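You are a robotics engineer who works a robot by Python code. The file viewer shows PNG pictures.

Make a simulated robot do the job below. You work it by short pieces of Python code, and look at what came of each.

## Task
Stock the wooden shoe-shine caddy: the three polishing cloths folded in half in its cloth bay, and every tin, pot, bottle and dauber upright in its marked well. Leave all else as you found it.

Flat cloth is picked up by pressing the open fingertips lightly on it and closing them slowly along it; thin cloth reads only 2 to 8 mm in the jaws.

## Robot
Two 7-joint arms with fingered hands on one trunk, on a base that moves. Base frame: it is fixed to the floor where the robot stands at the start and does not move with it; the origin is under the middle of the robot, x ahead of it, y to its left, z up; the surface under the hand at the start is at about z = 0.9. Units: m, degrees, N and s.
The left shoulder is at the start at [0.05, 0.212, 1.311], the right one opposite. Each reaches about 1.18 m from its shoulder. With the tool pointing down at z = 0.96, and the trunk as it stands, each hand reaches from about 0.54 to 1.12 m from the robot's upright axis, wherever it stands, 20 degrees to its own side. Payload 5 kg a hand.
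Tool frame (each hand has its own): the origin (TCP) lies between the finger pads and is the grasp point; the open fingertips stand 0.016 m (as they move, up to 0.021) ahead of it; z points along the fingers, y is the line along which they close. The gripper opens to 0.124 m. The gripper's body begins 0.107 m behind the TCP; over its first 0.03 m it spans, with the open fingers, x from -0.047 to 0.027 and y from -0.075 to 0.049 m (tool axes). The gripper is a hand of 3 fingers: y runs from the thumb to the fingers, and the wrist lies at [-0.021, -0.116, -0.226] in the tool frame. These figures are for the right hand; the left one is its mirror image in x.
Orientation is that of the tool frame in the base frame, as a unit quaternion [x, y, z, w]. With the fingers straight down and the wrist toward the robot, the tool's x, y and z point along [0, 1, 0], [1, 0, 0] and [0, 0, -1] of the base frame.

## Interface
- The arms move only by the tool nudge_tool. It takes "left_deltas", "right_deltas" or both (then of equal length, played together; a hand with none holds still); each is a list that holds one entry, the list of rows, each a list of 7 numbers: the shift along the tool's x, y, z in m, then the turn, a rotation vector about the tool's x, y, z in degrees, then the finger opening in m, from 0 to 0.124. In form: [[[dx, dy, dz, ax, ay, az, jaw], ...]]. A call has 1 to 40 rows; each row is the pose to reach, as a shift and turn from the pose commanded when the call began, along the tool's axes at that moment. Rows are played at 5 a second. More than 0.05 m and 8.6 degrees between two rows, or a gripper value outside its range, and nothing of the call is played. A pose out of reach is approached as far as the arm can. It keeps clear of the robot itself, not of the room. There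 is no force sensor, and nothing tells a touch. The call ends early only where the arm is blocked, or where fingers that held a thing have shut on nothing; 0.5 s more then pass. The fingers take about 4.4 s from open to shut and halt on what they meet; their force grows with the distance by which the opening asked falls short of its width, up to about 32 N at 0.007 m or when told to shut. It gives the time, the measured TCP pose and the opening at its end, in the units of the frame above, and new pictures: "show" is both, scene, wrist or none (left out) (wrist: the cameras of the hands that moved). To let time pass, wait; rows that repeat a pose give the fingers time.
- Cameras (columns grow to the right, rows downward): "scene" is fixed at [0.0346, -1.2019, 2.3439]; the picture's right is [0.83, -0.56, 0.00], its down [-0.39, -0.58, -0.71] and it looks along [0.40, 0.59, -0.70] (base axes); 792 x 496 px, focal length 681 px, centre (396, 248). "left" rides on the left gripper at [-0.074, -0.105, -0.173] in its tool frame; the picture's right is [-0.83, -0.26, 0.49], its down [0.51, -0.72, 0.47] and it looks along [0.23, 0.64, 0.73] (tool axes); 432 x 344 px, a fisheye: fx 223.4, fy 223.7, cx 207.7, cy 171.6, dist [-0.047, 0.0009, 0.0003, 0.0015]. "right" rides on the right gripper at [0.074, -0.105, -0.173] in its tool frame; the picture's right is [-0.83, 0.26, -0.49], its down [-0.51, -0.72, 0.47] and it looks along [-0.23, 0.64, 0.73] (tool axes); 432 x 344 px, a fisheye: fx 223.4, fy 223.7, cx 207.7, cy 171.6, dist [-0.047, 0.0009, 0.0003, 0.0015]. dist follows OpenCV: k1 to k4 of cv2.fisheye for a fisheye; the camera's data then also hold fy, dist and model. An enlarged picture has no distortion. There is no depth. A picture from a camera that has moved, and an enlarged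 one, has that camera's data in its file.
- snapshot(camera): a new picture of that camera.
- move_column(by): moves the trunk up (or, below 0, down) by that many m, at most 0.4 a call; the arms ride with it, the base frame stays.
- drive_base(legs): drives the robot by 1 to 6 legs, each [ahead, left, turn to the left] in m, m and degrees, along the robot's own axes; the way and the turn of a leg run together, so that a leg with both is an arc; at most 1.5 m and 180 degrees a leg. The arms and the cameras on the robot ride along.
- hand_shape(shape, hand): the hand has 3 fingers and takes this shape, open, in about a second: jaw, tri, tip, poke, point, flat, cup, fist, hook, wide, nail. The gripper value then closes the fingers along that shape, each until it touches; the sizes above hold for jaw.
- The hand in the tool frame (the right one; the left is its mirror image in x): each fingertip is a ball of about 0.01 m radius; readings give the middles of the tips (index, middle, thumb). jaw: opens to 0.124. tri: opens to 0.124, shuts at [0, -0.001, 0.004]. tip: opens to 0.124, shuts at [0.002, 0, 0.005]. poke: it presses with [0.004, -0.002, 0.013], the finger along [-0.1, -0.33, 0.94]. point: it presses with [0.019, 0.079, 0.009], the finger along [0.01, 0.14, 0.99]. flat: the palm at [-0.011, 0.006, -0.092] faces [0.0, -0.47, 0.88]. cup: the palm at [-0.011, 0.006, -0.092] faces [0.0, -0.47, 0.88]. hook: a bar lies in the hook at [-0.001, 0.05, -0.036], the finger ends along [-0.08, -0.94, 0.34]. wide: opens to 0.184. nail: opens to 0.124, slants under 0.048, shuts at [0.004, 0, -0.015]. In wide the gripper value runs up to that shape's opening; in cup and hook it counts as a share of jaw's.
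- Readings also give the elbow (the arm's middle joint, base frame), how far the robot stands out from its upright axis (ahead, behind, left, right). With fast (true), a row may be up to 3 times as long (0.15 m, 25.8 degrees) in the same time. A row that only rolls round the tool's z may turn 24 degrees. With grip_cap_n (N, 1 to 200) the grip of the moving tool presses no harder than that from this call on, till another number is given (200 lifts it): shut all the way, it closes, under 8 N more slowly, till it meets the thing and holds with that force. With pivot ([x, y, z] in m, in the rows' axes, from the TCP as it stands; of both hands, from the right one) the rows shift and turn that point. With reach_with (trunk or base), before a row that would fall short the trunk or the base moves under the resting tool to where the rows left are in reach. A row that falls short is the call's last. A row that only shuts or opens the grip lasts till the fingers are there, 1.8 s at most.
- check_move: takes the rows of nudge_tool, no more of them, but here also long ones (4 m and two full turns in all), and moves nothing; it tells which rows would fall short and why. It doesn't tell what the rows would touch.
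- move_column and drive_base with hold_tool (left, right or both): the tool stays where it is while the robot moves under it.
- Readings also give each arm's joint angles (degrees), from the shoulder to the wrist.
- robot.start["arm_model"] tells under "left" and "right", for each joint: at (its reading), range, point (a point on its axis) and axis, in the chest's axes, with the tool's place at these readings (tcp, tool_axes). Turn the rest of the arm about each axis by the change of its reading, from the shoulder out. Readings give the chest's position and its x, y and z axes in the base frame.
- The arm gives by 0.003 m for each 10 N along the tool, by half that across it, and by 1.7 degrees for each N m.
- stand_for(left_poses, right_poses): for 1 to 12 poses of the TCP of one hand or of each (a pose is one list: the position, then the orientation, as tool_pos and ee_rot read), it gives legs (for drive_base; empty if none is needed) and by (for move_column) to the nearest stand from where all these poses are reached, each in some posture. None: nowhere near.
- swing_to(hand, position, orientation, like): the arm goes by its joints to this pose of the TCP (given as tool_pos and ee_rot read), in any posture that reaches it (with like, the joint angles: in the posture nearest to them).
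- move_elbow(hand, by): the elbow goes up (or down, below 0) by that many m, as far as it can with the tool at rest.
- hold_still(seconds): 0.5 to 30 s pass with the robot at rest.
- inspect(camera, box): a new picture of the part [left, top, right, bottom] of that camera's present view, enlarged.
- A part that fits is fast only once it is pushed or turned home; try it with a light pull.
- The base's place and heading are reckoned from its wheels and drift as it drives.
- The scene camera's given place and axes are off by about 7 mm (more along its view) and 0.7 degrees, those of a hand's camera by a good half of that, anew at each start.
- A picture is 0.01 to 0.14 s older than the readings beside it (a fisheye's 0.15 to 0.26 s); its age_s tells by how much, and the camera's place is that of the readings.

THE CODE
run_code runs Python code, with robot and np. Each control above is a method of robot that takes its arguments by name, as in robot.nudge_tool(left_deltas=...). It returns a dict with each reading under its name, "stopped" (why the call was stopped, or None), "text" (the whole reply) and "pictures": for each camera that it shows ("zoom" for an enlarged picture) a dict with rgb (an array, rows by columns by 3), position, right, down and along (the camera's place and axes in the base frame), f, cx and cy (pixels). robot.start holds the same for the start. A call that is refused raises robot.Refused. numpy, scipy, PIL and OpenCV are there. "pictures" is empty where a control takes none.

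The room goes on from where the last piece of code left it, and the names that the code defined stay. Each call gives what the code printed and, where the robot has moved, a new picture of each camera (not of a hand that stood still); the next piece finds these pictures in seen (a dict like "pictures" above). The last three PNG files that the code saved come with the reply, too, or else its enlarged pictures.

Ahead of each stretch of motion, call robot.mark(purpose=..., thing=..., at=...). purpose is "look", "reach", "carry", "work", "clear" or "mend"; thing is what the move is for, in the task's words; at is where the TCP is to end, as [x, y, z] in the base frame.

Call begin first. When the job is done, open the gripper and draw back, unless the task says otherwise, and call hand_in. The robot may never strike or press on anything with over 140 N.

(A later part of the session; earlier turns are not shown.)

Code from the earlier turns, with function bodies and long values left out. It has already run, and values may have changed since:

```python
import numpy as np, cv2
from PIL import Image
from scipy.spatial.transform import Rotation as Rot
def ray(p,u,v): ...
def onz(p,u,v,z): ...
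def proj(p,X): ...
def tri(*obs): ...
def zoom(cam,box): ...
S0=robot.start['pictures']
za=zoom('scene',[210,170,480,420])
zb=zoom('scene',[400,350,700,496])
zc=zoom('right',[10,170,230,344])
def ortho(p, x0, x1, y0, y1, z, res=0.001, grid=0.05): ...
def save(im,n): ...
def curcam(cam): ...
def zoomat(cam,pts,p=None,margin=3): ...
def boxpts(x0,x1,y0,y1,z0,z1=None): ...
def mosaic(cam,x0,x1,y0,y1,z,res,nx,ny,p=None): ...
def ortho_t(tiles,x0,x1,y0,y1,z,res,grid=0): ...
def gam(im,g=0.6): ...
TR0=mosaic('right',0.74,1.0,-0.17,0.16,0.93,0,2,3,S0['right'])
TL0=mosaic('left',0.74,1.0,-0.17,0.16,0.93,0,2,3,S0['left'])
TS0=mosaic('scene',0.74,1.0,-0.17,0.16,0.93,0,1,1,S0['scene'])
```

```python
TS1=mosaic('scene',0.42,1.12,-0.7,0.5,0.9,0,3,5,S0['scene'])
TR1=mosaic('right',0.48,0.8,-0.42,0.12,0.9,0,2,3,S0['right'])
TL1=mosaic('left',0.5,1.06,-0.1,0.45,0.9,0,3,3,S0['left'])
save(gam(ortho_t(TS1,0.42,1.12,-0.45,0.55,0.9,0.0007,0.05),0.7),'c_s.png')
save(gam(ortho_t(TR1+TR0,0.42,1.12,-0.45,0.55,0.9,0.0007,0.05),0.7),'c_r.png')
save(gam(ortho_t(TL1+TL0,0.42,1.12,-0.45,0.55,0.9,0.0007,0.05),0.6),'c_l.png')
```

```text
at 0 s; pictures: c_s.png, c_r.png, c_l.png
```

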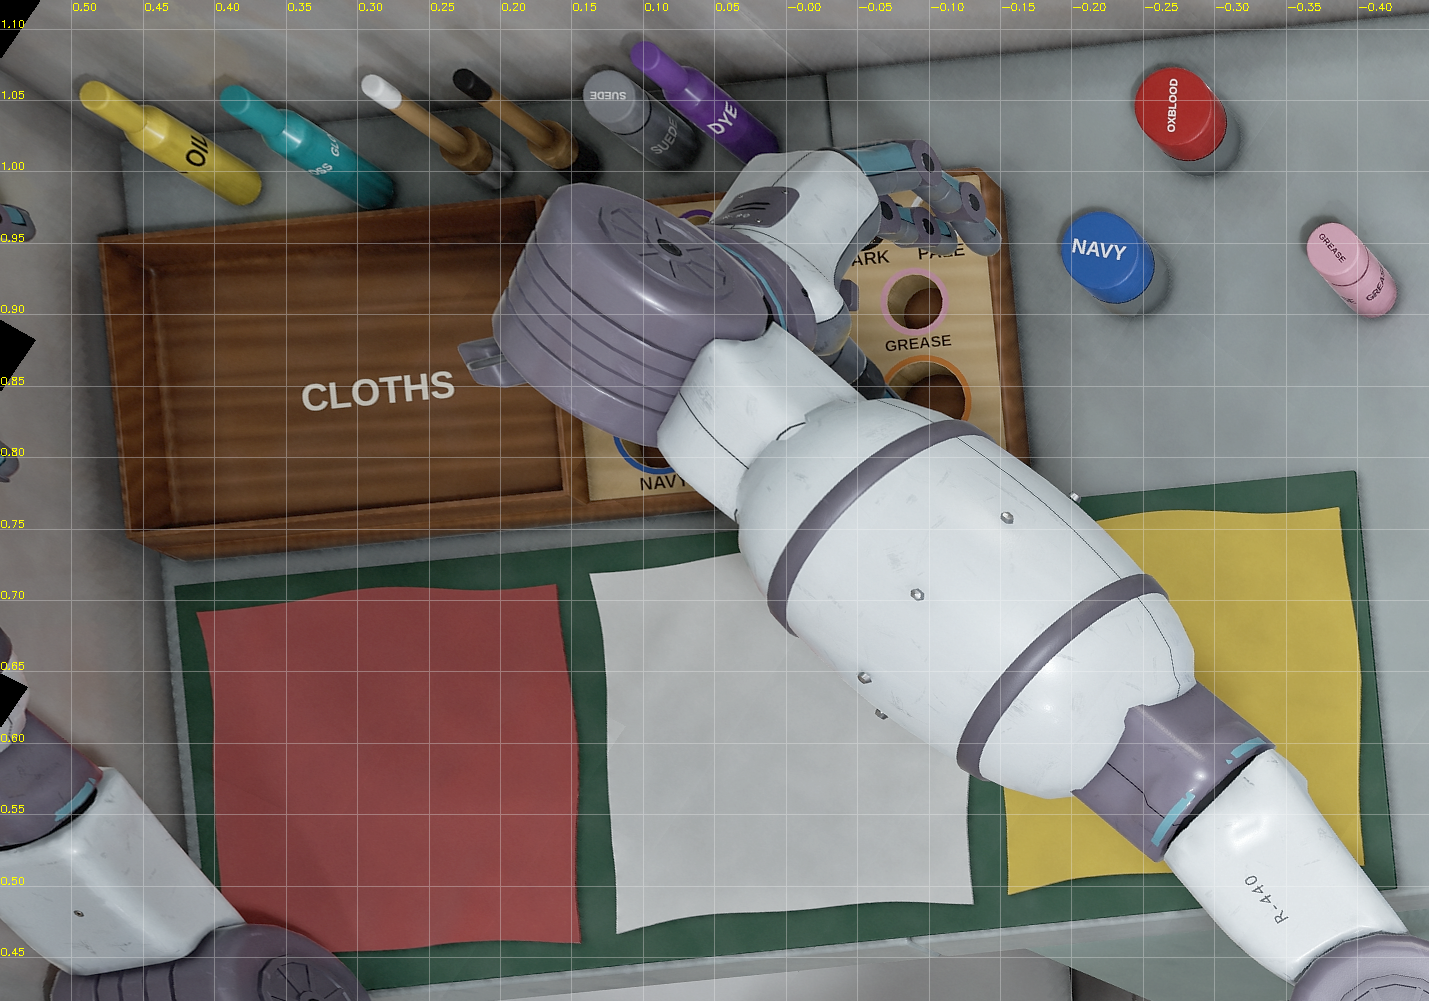

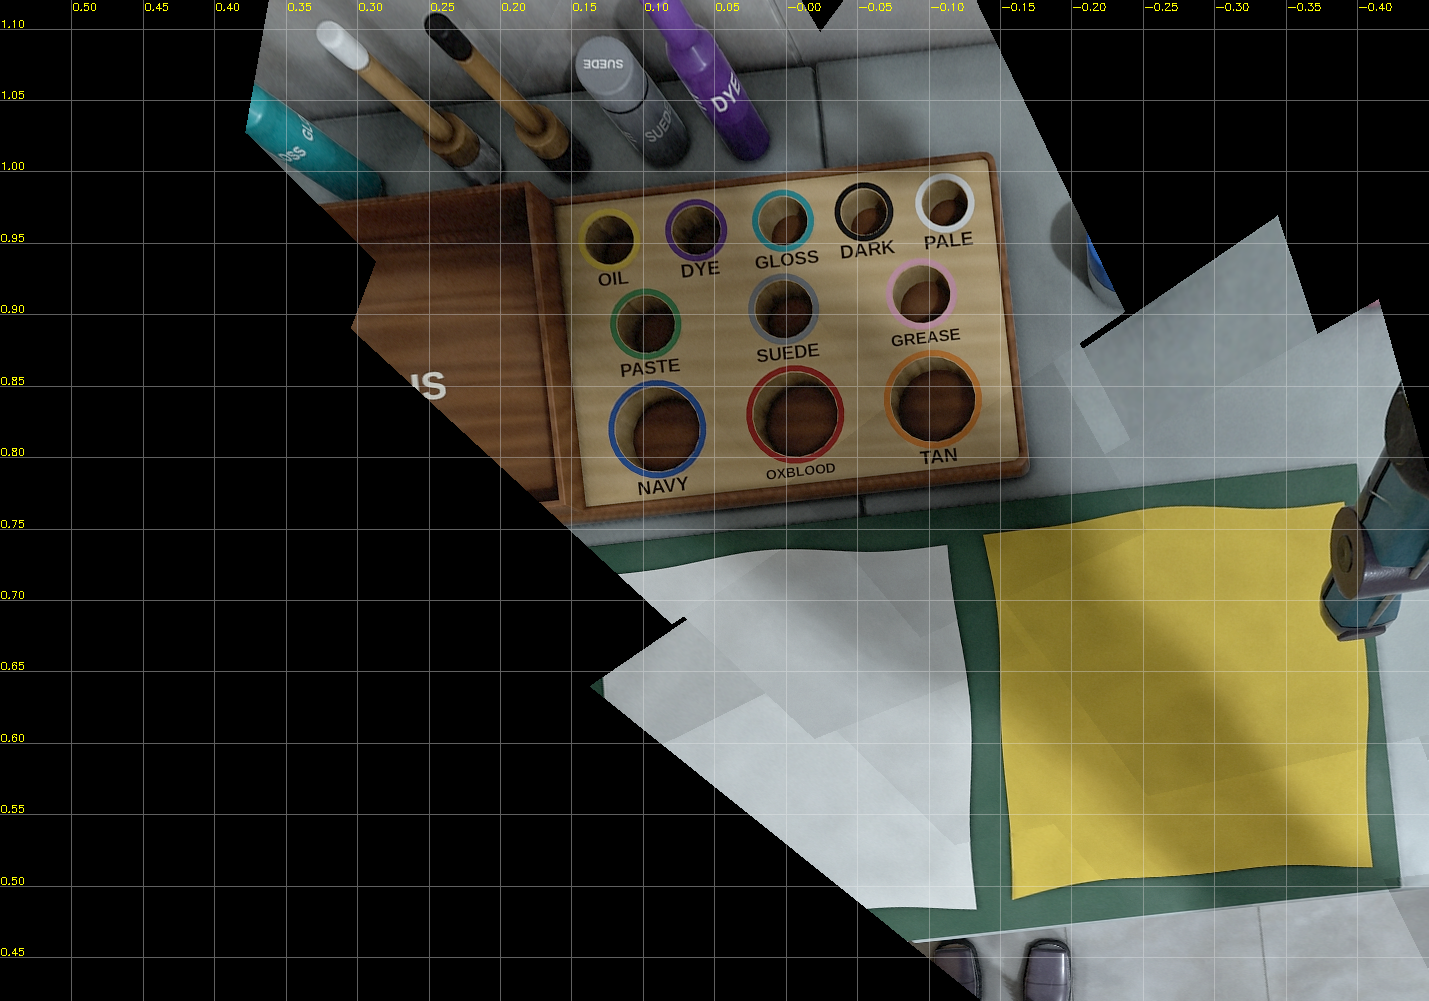

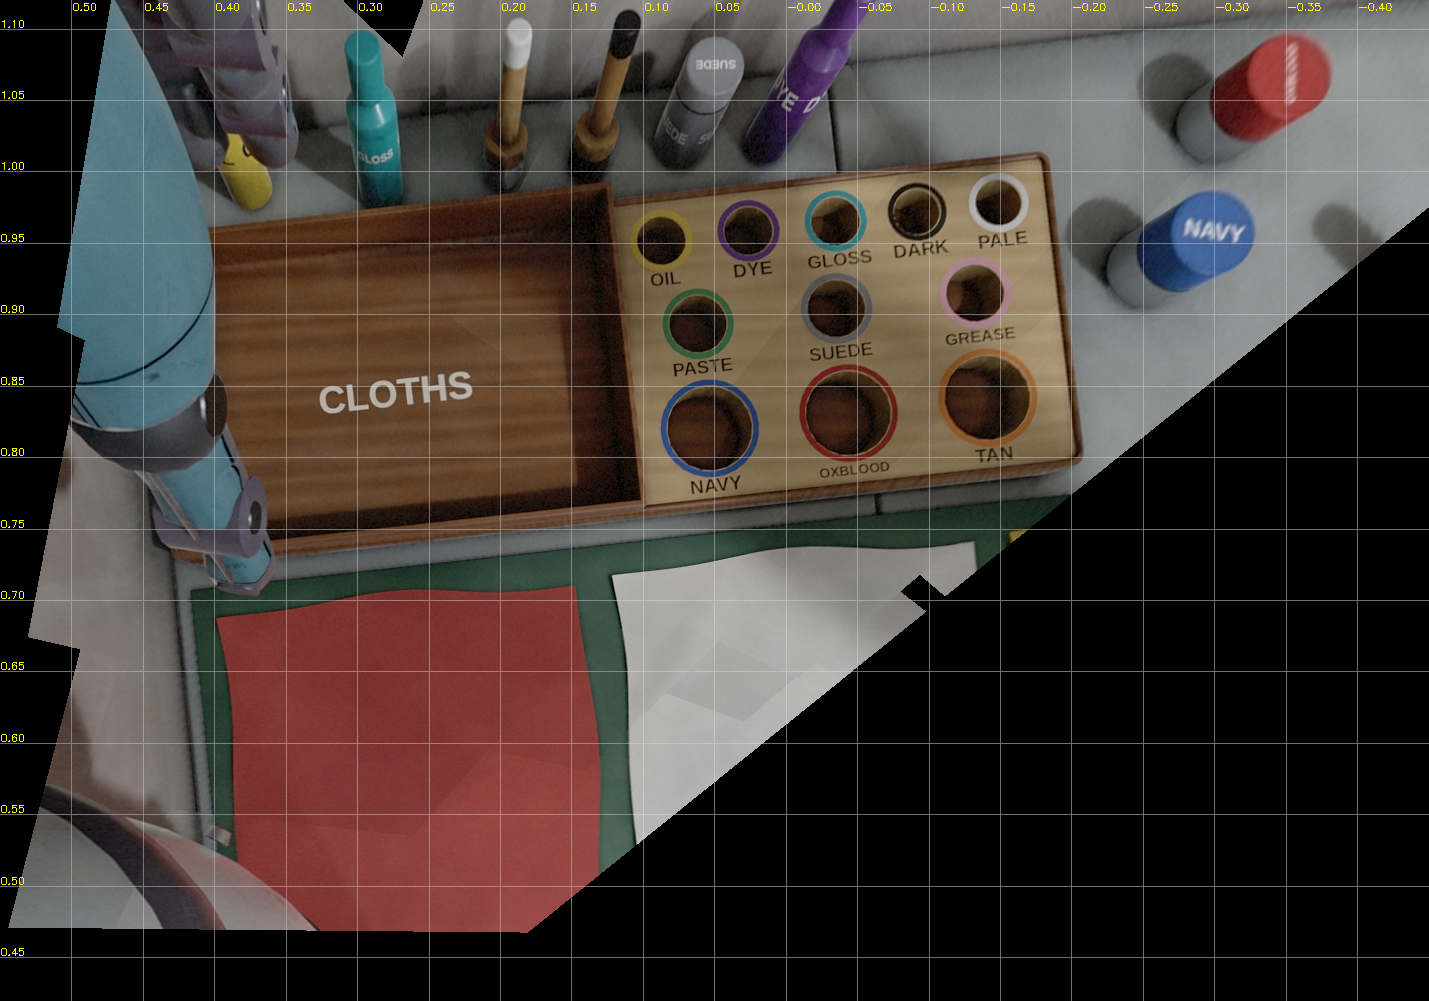

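```python
from scipy.optimize import least_squares
# an observation: (view id, point name, unit ray in camera axes)
VIEWS={}; OBS=[]
def camR(p):
    R=np.array([p['right'],p['down'],p['along']],float).T
    U,_,Vt=np.linalg.svd(R); return U@Vt
def addview(vid,cam,p): VIEWS[vid]=dict(cam=cam,o=np.array(p['position'],float),R=camR(p))
def addw(vid,name,X):
    v=VIEWS[vid]; d=v['R'].T@(np.array(X)-v['o']); OBS.append((vid,name,d/np.linalg.norm(d)))
addview('s','scene',S0['scene']); addview('r0','right',S0['right']); addview('l0','left',S0['left'])
o1=lambda c,r:[1.12-r*0.0007,0.55-c*0.0007,0.9]
o2=lambda c,r:[1.02-r*0.0004,0.2-c*0.0004,0.93]
D={'s':dict(c_rFL=(197,612),c_rFR=(556,584),c_rNR=(580,942),c_wFL=(590,573),c_wNL=(617,933),c_wNR=(973,904),c_yNL=(1008,894),c_yFR=(1339,507),m_FL=(175,586),m_FR=(1355,471),m_NR=(1397,888),t_seam=(826,74),suedeT=(609,96),navyT=(1100,248),oxT=(1174,106),S=(441,385),paleT=(374,85),darkT=(464,79),glossT=(233,97),oilT=(94,93),dyeT=(644,53)),
'r0':dict(c_wFR=(947,545),c_wNR=(976,909),c_yFL=(983,535),c_yFR=(1344,502),c_yNL=(1013,899),c_yNR=(1372,866),m_FR=(1357,463),m_NR=(1401,887),t_seam=(815,65),suedeT=(604,65),S=(433,386),paleT=(329,33),darkT=(436,24)),
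'l0':dict(c_rFL=(217,618),c_rFR=(575,585),c_wFL=(612,575),c_wFR=(974,541),m_FL=(191,590),t_seam=(832,64),suedeT=(716,65),navyT=(1213,232),oxT=(1290,72),S=(459,385),paleT=(519,30),darkT=(627,22),glossT=(362,46))}
for v in D:
    for n,(c,r) in D[v].items(): addw(v,n,o1(c,r))
WN='OIL DYE GLOSS DARK PALE PASTE SUEDE GREASE NAVY OXBLOOD TAN'.split()
for n,a,b in zip(WN,[(252,227),(393,211),(534,196),(666,181),(798,167),(311,363),(535,339),(760,314),(330,534),(554,510),(778,485)],[(251,229),(391,212),(531,197),(663,182),(794,167),(310,361),(533,338),(756,313),(329,530),(552,506),(776,482)]):
    addw('r0','w_'+n,o2(*a)); addw('l0','w_'+n,o2(*b))
addw('s','w_GREASE',o2(783,322))
PRI={}
def BA(verbose=True,tz=None):
    names=sorted({o[1] for o in OBS}); cams=['scene','left','right']; vids=[v for v in VIEWS if VIEWS[v]['cam']!='scene']
    groups=sorted({n[:2] for n in names if n[1:2]=='_'})
    X0=[]
    for n in names:
        ob=[o for o in OBS if o[1]==n]
        A=np.zeros((3,3));b=np.zeros(3)
        for v,_,d in ob:
            dd=VIEWS[v]['R']@d;M=np.eye(3)-np.outer(dd,dd);A+=M;b+=M@VIEWS[v]['o']
        A[2,2]+=1e-3;b[2]+=0.92e-3
        X0.append(np.linalg.solve(A,b))
    x0=np.concatenate([np.zeros(18+6*len(vids)),np.full(len(groups),0.91),np.ravel(X0)])
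    i1=18+6*len(vids); i2=i1+len(groups)
    ov=np.array([list(VIEWS).index(o[0]) for o in OBS]); on=np.array([names.index(o[1]) for o in OBS]); od=np.array([o[2] for o in OBS])
    def poses(x):
        out={}
        for v,V in VIEWS.items():
            c=x[6*cams.index(V['cam']):][:6]; o=V['o']+V['R']@c[:3]; R=V['R']@Rot.from_rotvec(c[3:]).as_matrix()
            if v in vids:
                e=x[18+6*vids.index(v):][:6]; o=o+e[:3]; R=Rot.from_rotvec(e[3:]).as_matrix()@R
            out[v]=(o,R)
        return out
    sc=np.array([VIEWS[o[0]]['cam']=='scene' for o in OBS])
    def f(x):
        P=poses(x); X=x[i2:].reshape(-1,3); O=np.array([P[v][0] for v in VIEWS])[ov]; R=np.array([P[v][1] for v in VIEWS])[ov]
        d=np.einsum('nij,nj->ni',R,od); w=X[on]-O
        r=[(np.cross(w,d)/np.where(sc,0.0008,0.0005)[:,None]).ravel()]
        r+=[x[0:3]/0.006,x[3:6]/np.radians(0.5),x[6:9]/0.003,x[9:12]/np.radians(0.3),x[12:15]/0.003,x[15:18]/np.radians(0.3)]
        e=x[18:i1].reshape(-1,6); r+=[e[:,:3].ravel()/0.0015,e[:,3:].ravel()/np.radians(0.15)]
        r.append([(X[i,2]-x[i1+groups.index(n[:2])])/(0.001 if n[0]=='c' else 0.0002) for i,n in enumerate(names) if n[1:2]=='_'])
        r.append([(x[i1+groups.index(g)]-m)/s for g,(m,s) in PRI.items()])
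        return np.concatenate(r)
    s=least_squares(f,x0,loss='soft_l1',f_scale=2.0,x_scale=0.003)
    x=s.x; cov=np.linalg.pinv(s.jac.T@s.jac)
    global CAL,PTS,POSES,GZ
    CAL={c:x[6*i:6*i+6] for i,c in enumerate(cams)}; PTS=dict(zip(names,x[i2:].reshape(-1,3))); POSES=poses(x); GZ=dict(zip(groups,x[i1:i2]))
    res=np.linalg.norm(f(x)[:3*len(OBS)].reshape(-1,3),axis=1)
    print('rms',res.mean().round(2),'worst',[(OBS[i][0],OBS[i][1],res[i].round(1)) for i in np.argsort(-res)[:5]])
    for c in cams: print(c,(CAL[c][:3]*1000).round(1),np.degrees(CAL[c][3:]).round(2))
    print({g:(round(x[i1+i],4),round(np.sqrt(cov[i1+i,i1+i]),4)) for i,g in enumerate(groups)})
    for v in vids:
        e=x[18+6*vids.index(v):][:6]; print(v,(e[:3]*1000).round(1),np.degrees(e[3:]).round(2),end='; ')
    print()
    if verbose:
        for n in names: print(n,PTS[n].round(4))
def fix(p,cam,vid=None):
    q=dict(p); R=camR(p); c=CAL[cam]
    if vid: o,R2=POSES[vid]
    else: o=np.array(p['position'])+R@c[:3]; R2=R@Rot.from_rotvec(c[3:]).as_matrix()
    q['position']=o; q['right'],q['down'],q['along']=R2.T; return q
BA()
```

```text
rms 0.43 worst [('l0', 't_seam', np.float64(1.5)), ('s', 'navyT', np.float64(1.1)), ('l0', 'c_wFR', np.float64(1.0)), ('r0', 't_seam', np.float64(1.0)), ('r0', 'c_wFR', np.float64(1.0))]
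scene [-0.9 -2.1  2.3] [-0.03  0.03 -0.49]
left [-2.2  0.9 -1.7] [-0.03 -0.15  0.3 ]
right [1.5 1.5 2.7] [-0.13 -0.09  0.06]
{'c_': (np.float64(0.9076), np.float64(0.0032)), 'm_': (np.float64(0.9042), np.float64(0.0033)), 't_': (np.float64(0.9028), np.float64(0.0034)), 'w_': (np.float64(0.9228), np.float64(0.0032))}
r0 [ 0.2 -0.7 -0.4] [ 0.02  0.03 -0.02]; l0 [-0.3  0.5  0.5] [ 0.07  0.   -0.03]; 
S [0.8456 0.2332 0.9077]
c_rFL [0.6859 0.4011 0.9076]
c_rFR [0.7078 0.1535 0.9072]
c_rNR [0.4582 0.1335 0.9076]
c_wFL [0.7146 0.1284 0.9081]
c_wFR [ 0.7364 -0.1186  0.9082]
c_wNL [0.4646 0.108  0.9076]
c_wNR [ 0.4869 -0.1377  0.9073]
c_yFL [ 0.7428 -0.143   0.9076]
c_yFR [ 0.765  -0.3896  0.9074]
c_yNL [ 0.4938 -0.1629  0.9076]
c_yNR [ 0.5162 -0.4085  0.9076]
darkT [1.004  0.1438 0.9854]
dyeT [1.0605 0.0732 0.9324]
glossT [0.9855 0.2871 0.9915]
m_FL [0.7057 0.4207 0.9042]
m_FR [ 0.7926 -0.3995  0.9042]
m_NR [ 0.5008 -0.4302  0.9041]
navyT [ 0.9258 -0.242   0.936 ]
oilT [1.0211 0.4331 0.9448]
oxT [ 1.0259 -0.2904  0.9356]
paleT [0.9991 0.2025 0.986 ]
suedeT [1.0167 0.0785 0.9519]
t_seam [ 1.069  -0.0266  0.9028]
w_DARK [ 0.951  -0.068   0.9228]
w_DYE [0.9395 0.0427 0.9227]
w_GLOSS [ 0.9453 -0.0144  0.9227]
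w_GREASE [ 0.8973 -0.1058  0.9228]
w_NAVY [0.8092 0.0685 0.9228]
w_OIL [0.9331 0.0998 0.9227]
w_OXBLOOD [ 0.8186 -0.0223  0.9228]
w_PALE [ 0.9567 -0.1213  0.9228]
w_PASTE [0.8785 0.0761 0.9228]
w_SUEDE [ 0.8875 -0.0149  0.9228]
w_TAN [ 0.8282 -0.1132  0.9228]
at 0 s; pictures: none, as the robot has not moved
```

```python
zc1=zoom('scene',[540,130,740,270]); zc2=zoom('scene',[270,20,470,160]); zc3=zoom('scene',[345,135,457,235])
```

```text
at 0 s; pictures: 054_zoom.png, 055_zoom.png, 056_zoom.png
```

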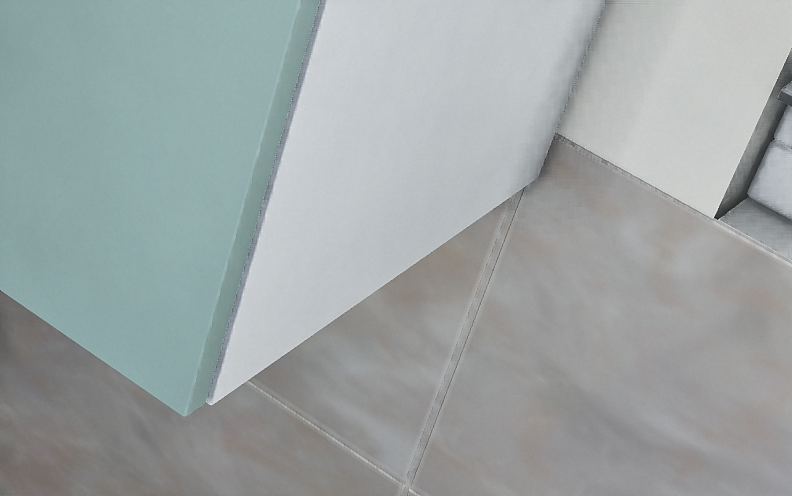

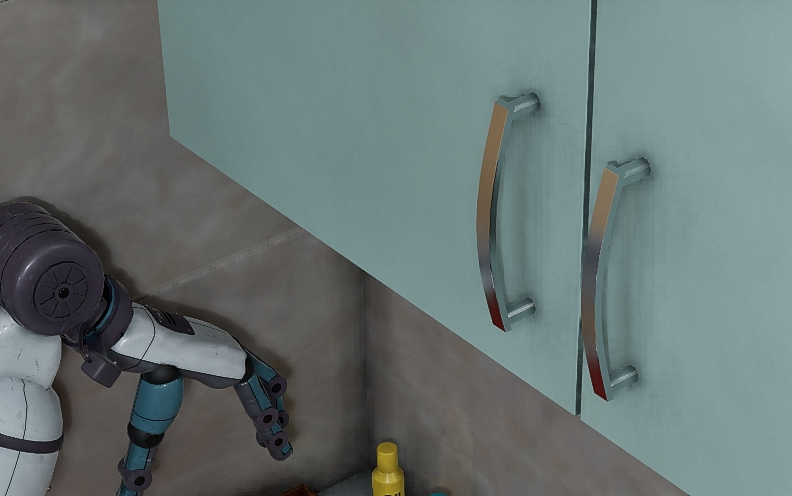

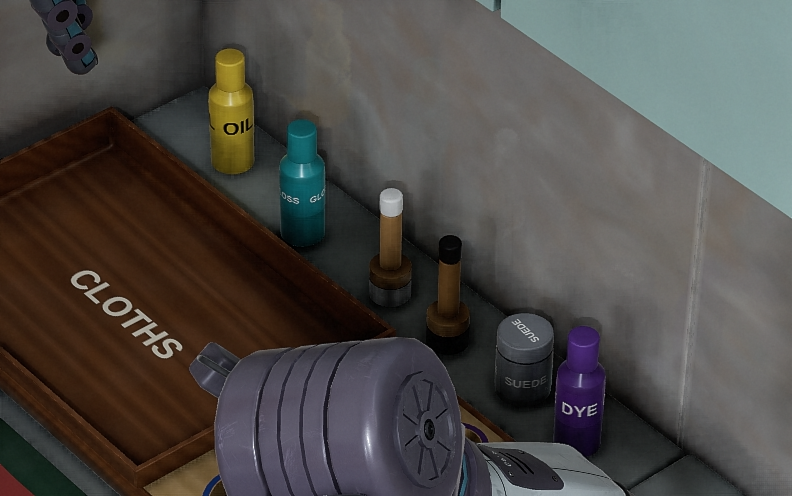

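```python
PRI['t_']=(0.900,0.003); BA(False)
a=PTS['m_FL']-PTS['m_FR']; TH=np.arctan2(-a[0],a[1]); print('counter angle',np.degrees(TH))
RC=Rot.from_euler('z',TH).as_matrix()
uv_=lambda X: np.array(X)@RC      # base -> counter frame
xy_=lambda U: np.array(U)@RC.T    # counter -> base
for n in PTS: print(n,uv_(PTS[n]).round(4))
def onplane(p,u,v,axis,val):
    o,d=ray(p,u,v); o=uv_(o); d=uv_(d); return o+d*(val-o[axis])/d[axis]
UW=uv_(PTS['t_seam'])[0]
c1=fix(zc1,'scene');c2=fix(zc2,'scene');c3=fix(zc3,'scene')
cb=onplane(c1,538,178,0,UW); print('cab back',cb); 
cf=onplane(c1,185,416,2,cb[2]); print('cab front',cf, onplane(c2,171,136,2,cb[2]))
print('corner',onplane(c3,207,88,2,GZ['t_']),onplane(c3,133,120,2,GZ['t_']))
for n,(u,v) in dict(oil=(230,55),gloss=(302,127),dye=(584,334)).items(): print(n,onplane(c3,u,v,2,PTS['glossT'][2]))
def otri(obs):
    A=np.zeros((3,3));b=np.zeros(3)
    for vid,X in obs:
        V=VIEWS[vid]; d=V['R'].T@(np.array(X)-V['o']); o,R=POSES[vid]; d=R@d; d/=np.linalg.norm(d); M=np.eye(3)-np.outer(d,d);A+=M;b+=M@o
    return uv_(np.linalg.solve(A,b)).round(4)
def oz(vid,X,z):
    V=VIEWS[vid]; d=V['R'].T@(np.array(X)-V['o']); o,R=POSES[vid]; d=R@d; return uv_(o+d*(z-o[2])/d[2]).round(4)
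q=otri([('s',o1(535,201)),('r0',o1(524,188)),('l0',o1(603,191))]); print('bay inner top FR',q)
print('NR',otri([('s',o1(563,489)),('r0',o1(558,499)),('l0',o1(641,500))]))
print('FL',oz('s',o1(106,243),q[2]),'NL',oz('s',o1(135,531),q[2]))
for c in [(190,740),(166,590),(128,230)]: print('wall',oz('s',o1(*c),0.901))
for c in [(205,825),(175,600)]: print('wall l',oz('l0',o1(*c),0.901))
```

```text
rms 0.43 worst [('l0', 't_seam', np.float64(1.6)), ('s', 'navyT', np.float64(1.1)), ('l0', 'c_wFR', np.float64(1.1)), ('r0', 'c_wFR', np.float64(1.0)), ('r0', 't_seam', np.float64(1.0))]
scene [-0.7 -1.7  1.3] [-0.04  0.03 -0.48]
left [-2.   1.4 -1.1] [-0.04 -0.15  0.31]
right [1.2 1.8 3.4] [-0.14 -0.09  0.06]
{'c_': (np.float64(0.9063), np.float64(0.0023)), 'm_': (np.float64(0.9028), np.float64(0.0024)), 't_': (np.float64(0.9012), np.float64(0.0023)), 'w_': (np.float64(0.9213), np.float64(0.0022))}
r0 [ 0.2 -0.7 -0.6] [ 0.02  0.04 -0.02]; l0 [-0.3  0.5  0.3] [ 0.07  0.01 -0.03]; 
counter angle 6.040721263350833
S [0.8657 0.1433 0.9062]
c_rFL [0.7244 0.3272 0.9063]
c_rFR [0.7201 0.0784 0.9059]
c_rNR [0.4696 0.0849 0.9063]
c_wFL [0.7243 0.0527 0.9067]
c_wFR [ 0.7199 -0.1955  0.9068]
c_wNL [0.4733 0.0588 0.9063]
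c_wNR [ 0.4695 -0.1881  0.9059]
c_yFL [ 0.7237 -0.2204  0.9063]
c_yFR [ 0.7199 -0.4683  0.906 ]
c_yNL [ 0.4738 -0.214   0.9063]
c_yNR [ 0.4702 -0.4609  0.9063]
darkT [1.014  0.0375 0.984 ]
dyeT [1.1178 0.0166 0.8635]
glossT [1.0107 0.1822 0.9902]
m_FL [0.7462 0.3446 0.9028]
m_FR [ 0.7462 -0.481   0.9028]
m_NR [ 0.4525 -0.4808  0.9028]
navyT [ 0.8955 -0.3382  0.9345]
oilT [1.0698 0.3347 0.9332]
oxT [ 0.99   -0.397   0.9341]
paleT [1.0153 0.0965 0.9846]
suedeT [ 1.0198 -0.0288  0.9505]
t_seam [ 1.0607 -0.1389  0.9013]
w_DARK [ 0.9389 -0.1677  0.9213]
w_DYE [ 0.9391 -0.0563  0.9213]
w_GLOSS [ 0.9389 -0.1138  0.9213]
w_GREASE [ 0.8815 -0.1996  0.9213]
w_NAVY [ 0.8122 -0.0169  0.9213]
w_OIL [0.9388 0.0012 0.9213]
w_OXBLOOD [ 0.8119 -0.1083  0.9214]
w_PALE [ 0.9389 -0.2213  0.9213]
w_PASTE [ 0.8819 -0.0166  0.9213]
w_SUEDE [ 0.8813 -0.1081  0.9214]
w_TAN [ 0.8118 -0.1997  0.9214]
cab back [ 1.06072942 -0.73543878  1.46027471]
cab front [ 0.74745297 -0.73167629  1.46027471] [0.74700359 0.15722223 1.46027471]
corner [1.05999202 0.35088824 0.90124973] [0.99748369 0.35445219 0.90124973]
oil [1.02335457 0.27459936 0.99016232]
gloss [1.01120084 0.18298036 0.99016232]
dye [ 1.0147357  -0.08619331  0.99016232]
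bay inner top FR [0.9651 0.0412 0.935 ]
NR [0.766  0.0394 0.9373]
FL [0.9654 0.3343 0.935 ] NL [0.7674 0.3333 0.935 ]
wall [0.6389 0.346  0.901 ]
wall [0.7449 0.3526 0.901 ]
wall [0.9984 0.3552 0.901 ]
wall l [0.5812 0.3535 0.901 ]
wall l [0.7408 0.3574 0.901 ]
at 0 s; pictures: none, as the robot has not moved
```

```python
AM=robot.start['arm_model']
def fk_chain(hand,q):
    m=AM[hand]; R=np.eye(3); t=np.zeros(3); Ts=[]
    for a0,qi,p,ax in zip(m['at'],q,m['point'],m['axis']):
        ax=np.array(ax)/np.linalg.norm(ax); p=np.array(p)
        Ri=Rot.from_rotvec(ax*np.radians(qi-a0)).as_matrix()
        t=t+R@(p-Ri@p); R=R@Ri; Ts.append((R,t))
    return Ts
def chest(r): return np.array(r['chest position']),np.array(r['chest axes']).T
def fk(hand,q,ch):
    m=AM[hand]; Ts=fk_chain(hand,q); c,Rc=ch
    pts=np.array([c+Rc@(R@np.array(p)+t) for (R,t),p in zip(Ts,m['point'])])
    axs=np.array([Rc@R@np.array(a) for (R,t),a in zip(Ts,m['axis'])])
    R,t=Ts[-1]; Rt=Rc@R@np.array(m['tool_axes']).T; U,_,Vt=np.linalg.svd(Rt)
    return c+Rc@(R@np.array(m['tcp'])+t),U@Vt,pts,axs
st=robot.start
for h in ('left','right'):
    p,R,pts,axs=fk(h,st[h+'_joint angles'],chest(st)); print(h,p.round(4),st[h+'_tool_pos']); print(uv_(pts).round(3)); print('wrist in tool',(R.T@(pts[5]-p)).round(3))
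zl=zoom('scene',[170,60,370,270]); zr=zoom('scene',[290,185,490,400])
for nm,z,h in (('a',zl,'left'),('b',zr,'right')):
    c=fix(z,'scene'); im=z['rgb'].copy()
    p,R,pts,axs=fk(h,st[h+'_joint angles'],chest(st))
    def circ(X,r,col):
        uv=proj(c,X)[0]; d=(X-c['position'])@c['along']; cv2.circle(im,tuple(int(k) for k in uv),int(c['f']*r/d),col,1); cv2.circle(im,tuple(int(k) for k in uv),2,col,-1)
    circ(pts[3],0.06,(255,0,0)); circ(pts[5],0.065,(255,0,0)); circ(pts[4],0.05,(0,255,0)); circ((pts[4]+pts[5])/2,0.07,(0,255,0))
    for s in (-0.05,0.05): circ(pts[5]+axs[5]*s,0.002,(255,255,0))
    circ(np.array(S0[h]['position']),0.025,(0,255,255))
    for t in st[h+'_fingertips']: circ(p+R@np.array(t),0.01,(255,0,255))
    save(im,nm+'.png')
```

```text
left [0.7679 0.3147 1.101 ] [0.7675, 0.315, 1.1007]
[[0.064 0.122 1.311]
 [0.072 0.205 1.311]
 [0.166 0.222 1.203]
 [0.412 0.263 0.976]
 [0.519 0.268 1.075]
 [0.684 0.267 1.326]
 [0.717 0.263 1.282]]
wrist in tool [ 0.021 -0.116 -0.226]
right [ 0.7313 -0.2962  1.1516] [0.7311, -0.2958, 1.1516]
[[ 0.037 -0.132  1.311]
 [ 0.028 -0.216  1.311]
 [ 0.087 -0.34   1.27 ]
 [ 0.256 -0.62   1.188]
 [ 0.376 -0.56   1.245]
 [ 0.578 -0.381  1.377]
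 [ 0.611 -0.384  1.333]]
wrist in tool [-0.021 -0.116 -0.225]
at 0 s; pictures: a.png, b.png
```

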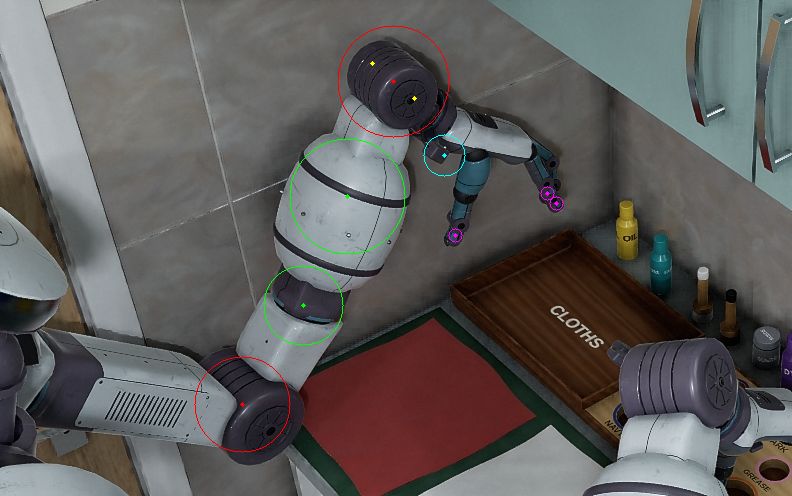

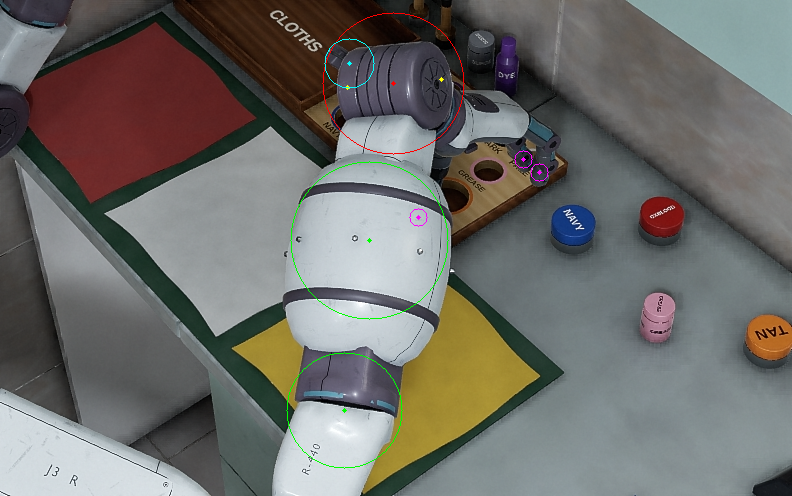

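```python
RD=np.array([[0,1,0],[1,0,0],[0,0,-1.]]).T
def ori(yaw=0,lean=0,pitch=0):
    # counter frame. yaw: to the left; lean>0: wrist goes to the right; pitch>0: fingers point ahead
    return Rot.from_euler('z',yaw,degrees=True).as_matrix()@Rot.from_euler('x',lean,degrees=True).as_matrix()@Rot.from_euler('y',-pitch,degrees=True).as_matrix()@RD
print(ori(0,10,0)@[0,0,-1],ori(0,0,10)@[0,0,1])
def ikstep(hand,q,ch,P,R,it=6):
    rg=np.array(AM[hand]['range']); q=np.array(q,float)
    for _ in range(it):
        p,Rt,pts,axs=fk(hand,q,ch)
        e=np.r_[P-p,0.3*Rot.from_matrix(R@Rt.T).as_rotvec()]
        if np.linalg.norm(e)<2e-4: break
        J=np.vstack([np.cross(axs,p-pts).T,0.3*axs.T]); w=np.ones(7)
        for k in range(3):
            Jw=J*w; dq=w*(Jw.T@np.linalg.solve(Jw@Jw.T+1e-4*np.eye(6),e)); dq=np.degrees(dq); dq*=min(1,10/np.abs(dq).max())
            bad=((q+dq>rg[:,1])&(dq>0))|((q+dq<rg[:,0])&(dq<0))
            if not (bad&(w>0)).any(): break
            w[bad]=0
        q=np.clip(q+dq,rg[:,0],rg[:,1])
    p,Rt,pts,axs=fk(hand,q,ch)
    return q,np.linalg.norm(np.r_[P-p,0.3*Rot.from_matrix(R@Rt.T).as_rotvec()])
def spheres(hand,q,ch):
    p,R,pts,axs=fk(hand,q,ch); s=1 if hand=='right' else -1; L=[]
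    for t in np.linspace(0,1,4): L.append((pts[1]+(pts[3]-pts[1])*t,0.065,'upper'))
    for k in (-.02,.02): L.append((pts[3]+axs[3]*k,0.06,'elbow'))
    d=pts[4]-pts[5]; d/=np.linalg.norm(d)
    for k,r in ((0.06,0.05),(0.13,0.073),(0.19,0.073),(0.3,0.052),(0.38,0.052)): L.append((pts[5]+d*k,r,'fore'))
    for k in (-.02,.02): L.append((pts[5]+axs[5]*k,0.045,'wrist'))
    L.append((p+R@[s*0.074,-0.108,-0.178],0.025,'cam'))
    for c,r in (([-.01*s,-.06,-.17],.04),([-.01*s,-.04,-.12],.038),([-.01*s,.015,-.115],.038),([-.005*s,.03,-.05],.033),([0,-.045,-.06],.025)): L.append((p+R@c,r,'hand'))
    return np.array([uv_(l[0]) for l in L]),np.array([l[1] for l in L]),[l[2] for l in L]
def room(hand,q,ch):
    C,r,n=spheres(hand,q,ch)
    d={'side':0.353-C[:,1]-r,'back':1.06-C[:,0]-r,
       'cab':np.hypot(np.maximum(0.72-C[:,0],0),np.maximum(1.46-C[:,2],0))-r,
       'top':np.hypot(np.maximum(0.445-C[:,0],0),np.maximum(C[:,2]-0.9,0))-r}
    return {k:(round(float(v.min()),3),n[v.argmin()]) for k,v in d.items()}
def pair(ql,qr,ch):
    A,ra,na=spheres('left',ql,ch);B,rb,nb=spheres('right',qr,ch)
    D=np.linalg.norm(A[:,None]-B[None],axis=2)-ra[:,None]-rb[None]; i,j=np.unravel_index(D.argmin(),D.shape)
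    return round(float(D.min()),3),na[i],nb[j]
from scipy.spatial.transform import Slerp
def simgo(hand,q,ch,U,Ru,n=12):
    p,R,_,_=fk(hand,q,ch); sl=Slerp([0,1],Rot.from_matrix([R,RC@Ru]))
    for t in np.linspace(0,1,n+1)[1:]: q,e=ikstep(hand,q,ch,p+(xy_(U)-p)*t,sl(t).as_matrix())
    return q,e
c0,Rc0=chest(st)
for dx,dy in ((0,-0.12),(-0.06,-0.12),(-0.06,-0.2)):
    ch=(c0+[dx,dy,0],Rc0); ql,qr=st['left_joint angles'],st['right_joint angles']; print('BASE',dx,dy)
    for nm,u,v,z in (('white',.597,-.068,.92),('bay',.88,.185,1.08),('bay',.9,.185,.93),('red',.597,.2,.92),('bay',.9,.185,.93),('yel',.597,-.34,.92)):
        ql,el=simgo('left',ql,ch,[u,v+.088,z],ori(0,5,0)); qr,er=simgo('right',qr,ch,[u,v-.088,z],ori(10,8,0))
        print(nm,round(el,3),round(er,3),ql.round(),qr.round(),room('left',ql,ch)['side'],room('left',ql,ch)['top'],pair(ql,qr,ch))
```

```text
[ 0.         -0.17364818  0.98480775] [ 0.17364818  0.         -0.98480775]
BASE 0 -0.12
white 0.0 0.0 [  28.    5.   -5.  130.   -6. -102.    8.] [  64.   34.  -61.  121. -149.   80. -123.] (0.163, 'elbow') (0.037, 'hand') (0.01, 'cam', 'cam')
bay 0.0 0.0 [ 66.  20.   9.  85.  11. -96.  -9.] [  93.   -8.  -59.   58. -142.   74. -138.] (0.014, 'wrist') (0.065, 'upper') (0.01, 'cam', 'cam')
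bay 0.0 0.0 [ 58.  18.  10.  77.  10. -81. -10.] [  86.  -11.  -62.   47. -145.   60. -140.] (0.014, 'wrist') (0.024, 'fore') (0.01, 'cam', 'cam')
red 0.0 0.0 [ 25.  17.  25. 124.  19. -97.  -9.] [  70.    4.  -72.  103. -160.   89. -113.] (-0.001, 'wrist') (0.037, 'hand') (0.01, 'cam', 'cam')
bay 0.0 0.0 [ 58.  19.   9.  77.  11. -81. -10.] [  86.  -11.  -62.   46. -145.   60. -140.] (0.014, 'wrist') (0.025, 'fore') (0.01, 'cam', 'cam')
yel 0.0 0.0 [  35.  -13.  -29.  114.  -29. -102.   21.] [  58.   63.  -50.  119. -127.   58. -142.] (0.202, 'upper') (0.037, 'hand') (0.01, 'cam', 'cam')
BASE -0.06 -0.12
white 0.0 0.0 [  34.    4.   -5.  122.   -6. -100.    8.] [  67.   31.  -59.  112. -146.   77. -128.] (0.165, 'elbow') (0.037, 'hand') (0.01, 'cam', 'cam')
bay 0.0 0.0 [ 73.  19.   6.  72.   9. -90. -10.] [  98.  -14.  -57.   38. -139.   66. -146.] (0.014, 'wrist') (0.11, 'upper') (0.01, 'cam', 'cam')
bay 0.0 0.003 [ 66.  18.   7.  64.   9. -75. -10.] [  96.  -22.  -68.   13. -127.   46. -155.] (0.014, 'wrist') (0.047, 'hand') (0.012, 'cam', 'cam')
red 0.0 0.0 [ 31.  18.  21. 117.  17. -95.  -8.] [  82.    6.  -80.   95. -150.   79. -107.] (-0.002, 'wrist') (0.037, 'hand') (0.01, 'cam', 'cam')
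bay 0.0 0.003 [ 66.  18.   7.  64.   9. -75. -10.] [  96.  -22.  -73.   14. -122.   45. -154.] (0.014, 'wrist') (0.047, 'hand') (0.012, 'cam', 'cam')
yel 0.0 0.0 [ 41. -13. -26. 106. -26. -99.  21.] [  82.   63.  -77.  110. -122.   49. -140.] (0.196, 'upper') (0.037, 'hand') (0.01, 'cam', 'cam')
BASE -0.06 -0.2
white 0.0 0.0 [ 34.   8.   3. 121.   1. -99.   2.] [  69.   23.  -63.  108. -150.   79. -124.] (0.209, 'elbow') (0.037, 'hand') (0.01, 'cam', 'cam')
bay 0.0 0.02 [ 75.  24.   9.  65.  12. -86. -15.] [ 110.  -20.  -94.   27. -102.   51. -140.] (0.014, 'wrist') (0.137, 'upper') (0.029, 'cam', 'cam')
bay 0.0 0.042 [ 70.  22.   9.  55.  12. -71. -17.] [  97.  -22.  -85.   21. -120.   43. -141.] (0.014, 'wrist') (0.047, 'hand') (0.048, 'cam', 'cam')
red 0.0 0.0 [ 32.  22.  27. 110.  22. -93. -14.] [  95.   -3.  -95.   85. -140.   70.  -95.] (-0.001, 'wrist') (0.037, 'hand') (0.01, 'cam', 'cam')
bay 0.0 0.049 [ 70.  22.   9.  55.  13. -71. -16.] [  96.  -19.  -84.   26. -124.   44. -138.] (0.014, 'wrist') (0.047, 'hand') (0.057, 'cam', 'cam')
yel 0.0 0.0 [ 39.  -8. -20. 111. -21. -99.  17.] [  92.   56.  -89.  111. -128.   49. -126.] (0.275, 'upper') (0.037, 'hand') (0.01, 'cam', 'cam')
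at 0 s; pictures: none, as the robot has not moved
```

```python
ch=(c0+[0,-0.09,0],Rc0); ql,qr=st['left_joint angles'],st['right_joint angles']
for nm,u,v,z in (('white',.597,-.068,.92),('bay',.88,.185,1.08),('bay',.92,.185,.93),('red',.597,.205,.92),('bay',.92,.185,.93),('yel',.597,-.34,.92)):
    ql,el=simgo('left',ql,ch,[u,v+.082,z],ori(8,5,0)); qr,er=simgo('right',qr,ch,[u,v-.095,z],ori(20,2,0))
    print(nm,round(el,3),round(er,3),ql.round(),qr.round(),room('left',ql,ch)['side'],room('left',ql,ch)['top'],pair(ql,qr,ch))
robot.mark(purpose='reach',thing='polishing cloths',at=[0.7675,0.225,1.1007])
r=robot.drive_base(legs=[[0,-0.09,0]]); print(r['text'])
```

```text
white 0.0 0.0 [  30.    2.  -12.  129.  -16. -105.   16.] [  65.   38.  -60.  122. -145.   77. -136.] (0.159, 'elbow') (0.037, 'hand') (0.007, 'cam', 'cam')
bay 0.0 0.0 [ 66.  17.   7.  87.   3. -98.  -1.] [  93.   -5.  -60.   61. -138.   74. -150.] (0.034, 'fore') (0.055, 'upper') (0.007, 'cam', 'cam')
bay 0.0 0.0 [ 60.  15.   7.  76.   2. -81.   0.] [  88.  -10.  -62.   44. -140.   58. -156.] (0.036, 'wrist') (0.027, 'fore') (0.006, 'cam', 'cam')
red 0.0 0.0 [ 25.  14.  21. 127.  10. -99.  -1.] [  71.    7.  -72.  105. -156.   87. -124.] (0.014, 'fore') (0.037, 'hand') (0.007, 'cam', 'cam')
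bay 0.0 0.0 [ 60.  15.   6.  76.   2. -81.   0.] [  88.   -9.  -63.   44. -140.   58. -156.] (0.036, 'wrist') (0.028, 'fore') (0.007, 'cam', 'cam')
yel 0.0 0.0 [  36.  -16.  -32.  109.  -35. -104.   30.] [  59.   66.  -51.  117. -121.   55. -158.] (0.172, 'upper') (0.037, 'hand') (0.007, 'cam', 'cam')
time_s: 2.1
left_tool_pos: [0.7682, 0.2251, 1.1006]
left_ee_rot: [0.708, 0.706, -0.001, 0.001]
left_width: 0.1236
left_shape: jaw
left_fingertips: [[-0.0086, 0.0706, 0.0042], [0.016, 0.0712, 0.0048], [-0.0005, -0.0725, 0.0019]]
left_joint angles: [60.3, 10.8, 6.4, 105.5, 11.2, -109.8, -3.3]
left_elbow: [0.382, 0.2159, 0.9759]
right_tool_pos: [0.7312, -0.3856, 1.1516]
right_ee_rot: [0.707, 0.708, 0.002, 0.001]
right_width: 0.1236
right_shape: jaw
right_fingertips: [[0.0093, 0.0708, 0.0041], [-0.0158, 0.0726, 0.005], [0.0002, -0.0723, 0.0021]]
right_joint angles: [80.3, 55.0, -43.1, 111.5, -124.9, 88.9, -138.4]
right_elbow: [0.319, -0.6791, 1.188]
trunk travel left (down, up): [-0.498, 0.066]
robot x, y, heading: [-0.001, -0.0895, -0.0]
stands out: [0.86, 0.26, 0.41, 0.69]
chest position: [0.0319, -0.0892, 1.3173]
chest axes: [[0.9405, -0.0008, -0.3398], [0.0008, 1.0, -0.0001], [0.3398, -0.0002, 0.9405]]
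at 2 s; pictures: scene, right, left
```

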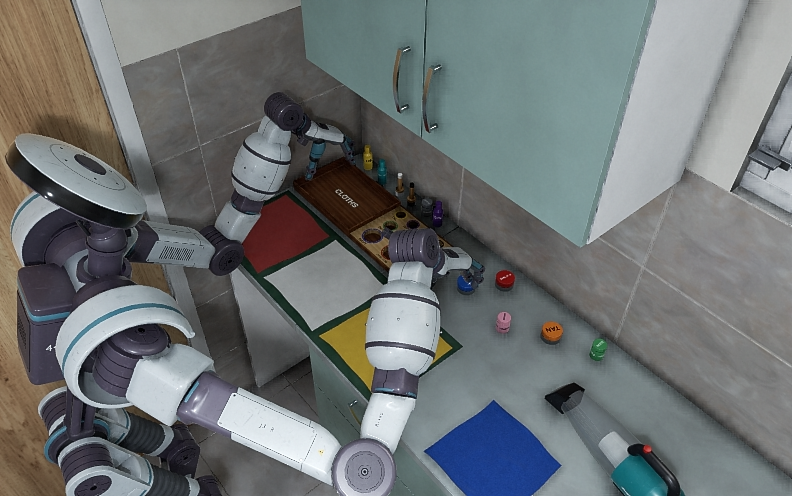

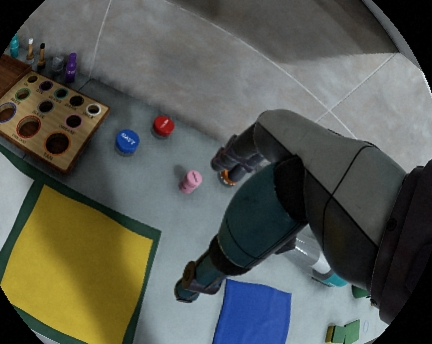

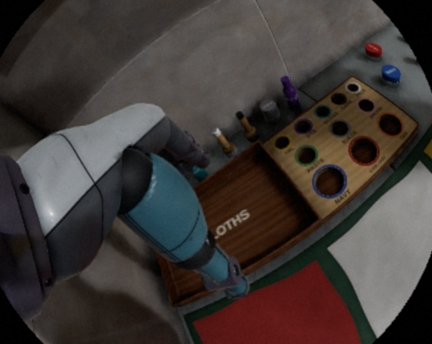

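```python
def toC(p):
    q=dict(p)
    for k in ('position','right','down','along'): q[k]=uv_(p[k])
    return q
def patch(p,U,half,res=0.0003):
    n=int(round(half/res)); k=np.arange(-n,n+1)*res
    Vv,Uu=np.meshgrid(U[1]-k,U[0]-k)
    P=np.stack([Uu.ravel(),Vv.ravel(),np.full(Uu.size,U[2])],1); uv=proj(toC(p),P).astype(np.float32)
    mx,my=uv[:,0].reshape(Uu.shape),uv[:,1].reshape(Uu.shape); H,W=p['rgb'].shape[:2]
    return cv2.remap(np.ascontiguousarray(p['rgb']),mx,my,cv2.INTER_LINEAR),(mx>0)&(my>0)&(mx<W-1)&(my<H-1)
RR=dict(OIL=.020,DYE=.020,GLOSS=.020,DARK=.019,PALE=.019,PASTE=.023,SUEDE=.023,GREASE=.023,NAVY=.0315,OXBLOOD=.0315,TAN=.0315)
def circfit(im,U,r0,res,search=0.008,sign=0):
    # fit a circle of about radius r0 to colour edges; returns centre, radius, score
    g=cv2.GaussianBlur(np.log(im.astype(np.float32)+8),(0,0),1.2); n=im.shape[0]//2
    gx=cv2.Sobel(g,cv2.CV_32F,1,0,ksize=3); gy=cv2.Sobel(g,cv2.CV_32F,0,1,ksize=3)
    a=np.linspace(0,2*np.pi,120,endpoint=False); ca,sa=np.cos(a),np.sin(a)
    def sc(c):
        c=np.atleast_2d(c); x=(n+c[:,0:1]+c[:,2:3]*ca).astype(np.float32); y=(n+c[:,1:2]+c[:,2:3]*sa).astype(np.float32)
        GX=cv2.remap(gx,x,y,cv2.INTER_LINEAR);GY=cv2.remap(gy,x,y,cv2.INTER_LINEAR)
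        rad=np.linalg.norm(GX*ca[None,:,None]+GY*sa[None,:,None],axis=2); tan=np.linalg.norm(-GX*sa[None,:,None]+GY*ca[None,:,None],axis=2)
        return np.sqrt(np.maximum(rad-tan,0)).mean(1)
    s=search/res; k=np.arange(-s,s+.1,1.5)
    C=np.array([[i,j,rr] for i in k for j in k for rr in (r0/res+np.array([-1.5,0,1.5]))]); S=np.concatenate([sc(C[i:i+20000]) for i in range(0,len(C),20000)]); c=C[S.argmax()]
    for stp in (0.7,0.3,0.12):
        C=c+stp*np.array([[i,j,l] for i in range(-2,3) for j in range(-2,3) for l in range(-2,3)]); S=sc(C); c=C[S.argmax()]
    return np.array([U[0]-c[1]*res,U[1]-c[0]*res,U[2]]),c[2]*res,float(S.max()),c
def ringobs(cam,vid,names,p=None,tiles=None,add=True,show=None,search=0.008):
    if tiles is None:
        p=p or curcam(cam)
    base=p if p is not None else tiles[0]
    if add and vid not in VIEWS: addview(vid,cam,base)
    ims=[];out={}
    for n in names:
        U=uv_(PTS['w_'+n]); h=RR[n]+search+0.002
        if tiles is None:
            pts=xy_(boxpts(U[0]-h,U[0]+h,U[1]-h,U[1]+h,U[2])); c=proj(fix(p,cam),xy_(U))[0]; H,W=p['rgb'].shape[:2]
            if not(8<c[0]<W-8 and 8<c[1]<H-8): continue
            t=zoomat(cam,pts,fix(p,cam),1)
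        else: t=max(tiles,key=lambda t:patch(fix(t,cam),U,h,0.002)[1].mean()+t['f']*1e-6)
        tf=fix(t,cam); im,m=patch(tf,U,h)
        C,rad,s,c=circfit(im,U,RR[n],0.0003,search); out[n]=(C,rad,s)
        im=gam(im); k=im.shape[0]//2; cv2.circle(im,(int((k+c[0])*16),int((k+c[1])*16)),int(c[2]*16),(255,0,255),1,cv2.LINE_AA,4); ims.append(cv2.resize(im,(200,200)))
        print(n,((C-U)*1000).round(1)[:2],round(rad,4),round(s,2),end=' | ')
        if add:
            d=camR(tf).T@(xy_(C)-tf['position']); OBS[:]=[o for o in OBS if not(o[0]==vid and o[1]=='w_'+n)]; OBS.append((vid,'w_'+n,d/np.linalg.norm(d)))
    print()
    if show and ims:
        while len(ims)%6: ims.append(ims[0]*0)
        save(np.vstack([np.hstack(ims[i:i+6]) for i in range(0,len(ims),6)]),show)
    return out
ringobs('right','r0',WN,tiles=TR0); ringobs('left','l0',WN,tiles=TL0)
ringobs('right','r1',WN[:8]+WN[9:],show='a.png'); ringobs('left','l1',WN,show='b.png'); ringobs('scene','s',['NAVY','PASTE','OIL','DYE'],show='c.png')
BA(False)
```

```text
OIL [-0.8  4.1] 0.0189 0.85 | DYE [0.6 1. ] 0.0204 1.68 | GLOSS [0.9 0.7] 0.0202 1.47 | DARK [0.9 1. ] 0.0193 2.61 | PALE [1.  0.9] 0.0196 1.26 | PASTE [-0.   1.1] 0.0234 1.47 | SUEDE [0.5 0.9] 0.0234 1.01 | GREASE [3.3 2.8] 0.0219 0.92 | NAVY [-0.   1.2] 0.0322 1.8 | OXBLOOD [0.3 1.2] 0.0322 1.93 | TAN [0.4 1.1] 0.0323 1.3 | 
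OIL [5.7 0.2] 0.0204 0.76 | DYE [ 0.2 -0.6] 0.0202 1.52 | GLOSS [ 0.5 -0.9] 0.0199 1.27 | DARK [ 0.3 -0.6] 0.0189 2.1 | PALE [ 0.4 -0.7] 0.0197 1.07 | PASTE [ 0.1 -0.8] 0.0232 1.32 | SUEDE [ 0.6 -0.9] 0.0233 0.93 | GREASE [ 4.6 -1.7] 0.0219 0.82 | NAVY [ 0.2 -0.8] 0.0321 1.6 | OXBLOOD [ 0.5 -1.1] 0.032 1.58 | TAN [ 0.6 -1.5] 0.0322 1.07 | 
OIL [1.2 1.8] 0.0204 0.81 | DYE [1.1 1.8] 0.0204 1.77 | GLOSS [1.3 1.5] 0.0203 1.69 | DARK [1.3 1.5] 0.0194 2.48 | PALE [1.5 1.5] 0.0196 1.34 | PASTE [0.3 1.6] 0.0234 1.47 | SUEDE [1.  1.8] 0.0234 1.05 | GREASE [1.  1.6] 0.0235 0.87 | OXBLOOD [0.6 1.7] 0.0323 1.93 | TAN [0.8 1.7] 0.0323 1.31 | 
OIL [ 0.8 -0.2] 0.0203 0.95 | DYE [ 0.5 -0.3] 0.0203 1.71 | GLOSS [ 0.7 -0.4] 0.0202 1.66 | DARK [ 0.8 -0.2] 0.0192 2.32 | PALE [ 0.9 -0.3] 0.0195 1.29 | PASTE [ 0.3 -0.3] 0.0233 1.51 | SUEDE [ 1.  -0.3] 0.0234 1.02 | GREASE [ 1.  -0.5] 0.0235 0.8 | NAVY [ 0.9 -0.3] 0.0322 1.76 | OXBLOOD [ 1.  -0.5] 0.0322 1.79 | TAN [ 1.2 -0.8] 0.0323 1.18 | 
NAVY [-0.2  0.3] 0.0322 1.71 | PASTE [-0.3  0.1] 0.0234 1.24 | OIL [0.5 0.3] 0.0204 0.94 | DYE [0.2 0.2] 0.0203 1.63 | 
rms 0.7 worst [('l0', 'w_OIL', np.float64(7.6)), ('r0', 'w_OIL', np.float64(4.6)), ('l0', 'w_GREASE', np.float64(4.1)), ('r0', 'w_GREASE', np.float64(2.9)), ('l1', 'w_GREASE', np.float64(2.3))]
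scene [-1.1 -2.4  2.8] [-0.04  0.04 -0.47]
left [-1.7  1.8 -1.5] [ 0.01 -0.27  0.33]
right [1.6 1.6 4.1] [-0.17 -0.13  0.07]
{'c_': (np.float64(0.9064), np.float64(0.0023)), 'm_': (np.float64(0.9031), np.float64(0.0025)), 't_': (np.float64(0.9015), np.float64(0.0023)), 'w_': (np.float64(0.9215), np.float64(0.0022))}
r0 [ 0.3 -0.1 -0.4] [ 0.02  0.03 -0.05]; l0 [ 0.2  0.2 -0.1] [ 0.06  0.   -0.05]; r1 [ 0.1 -0.6 -0.2] [0.   0.02 0.03]; l1 [-0.7  0.2  0.3] [ 0.03 -0.02  0.03];
at 2 s; pictures: a.png, b.png, c.png
```

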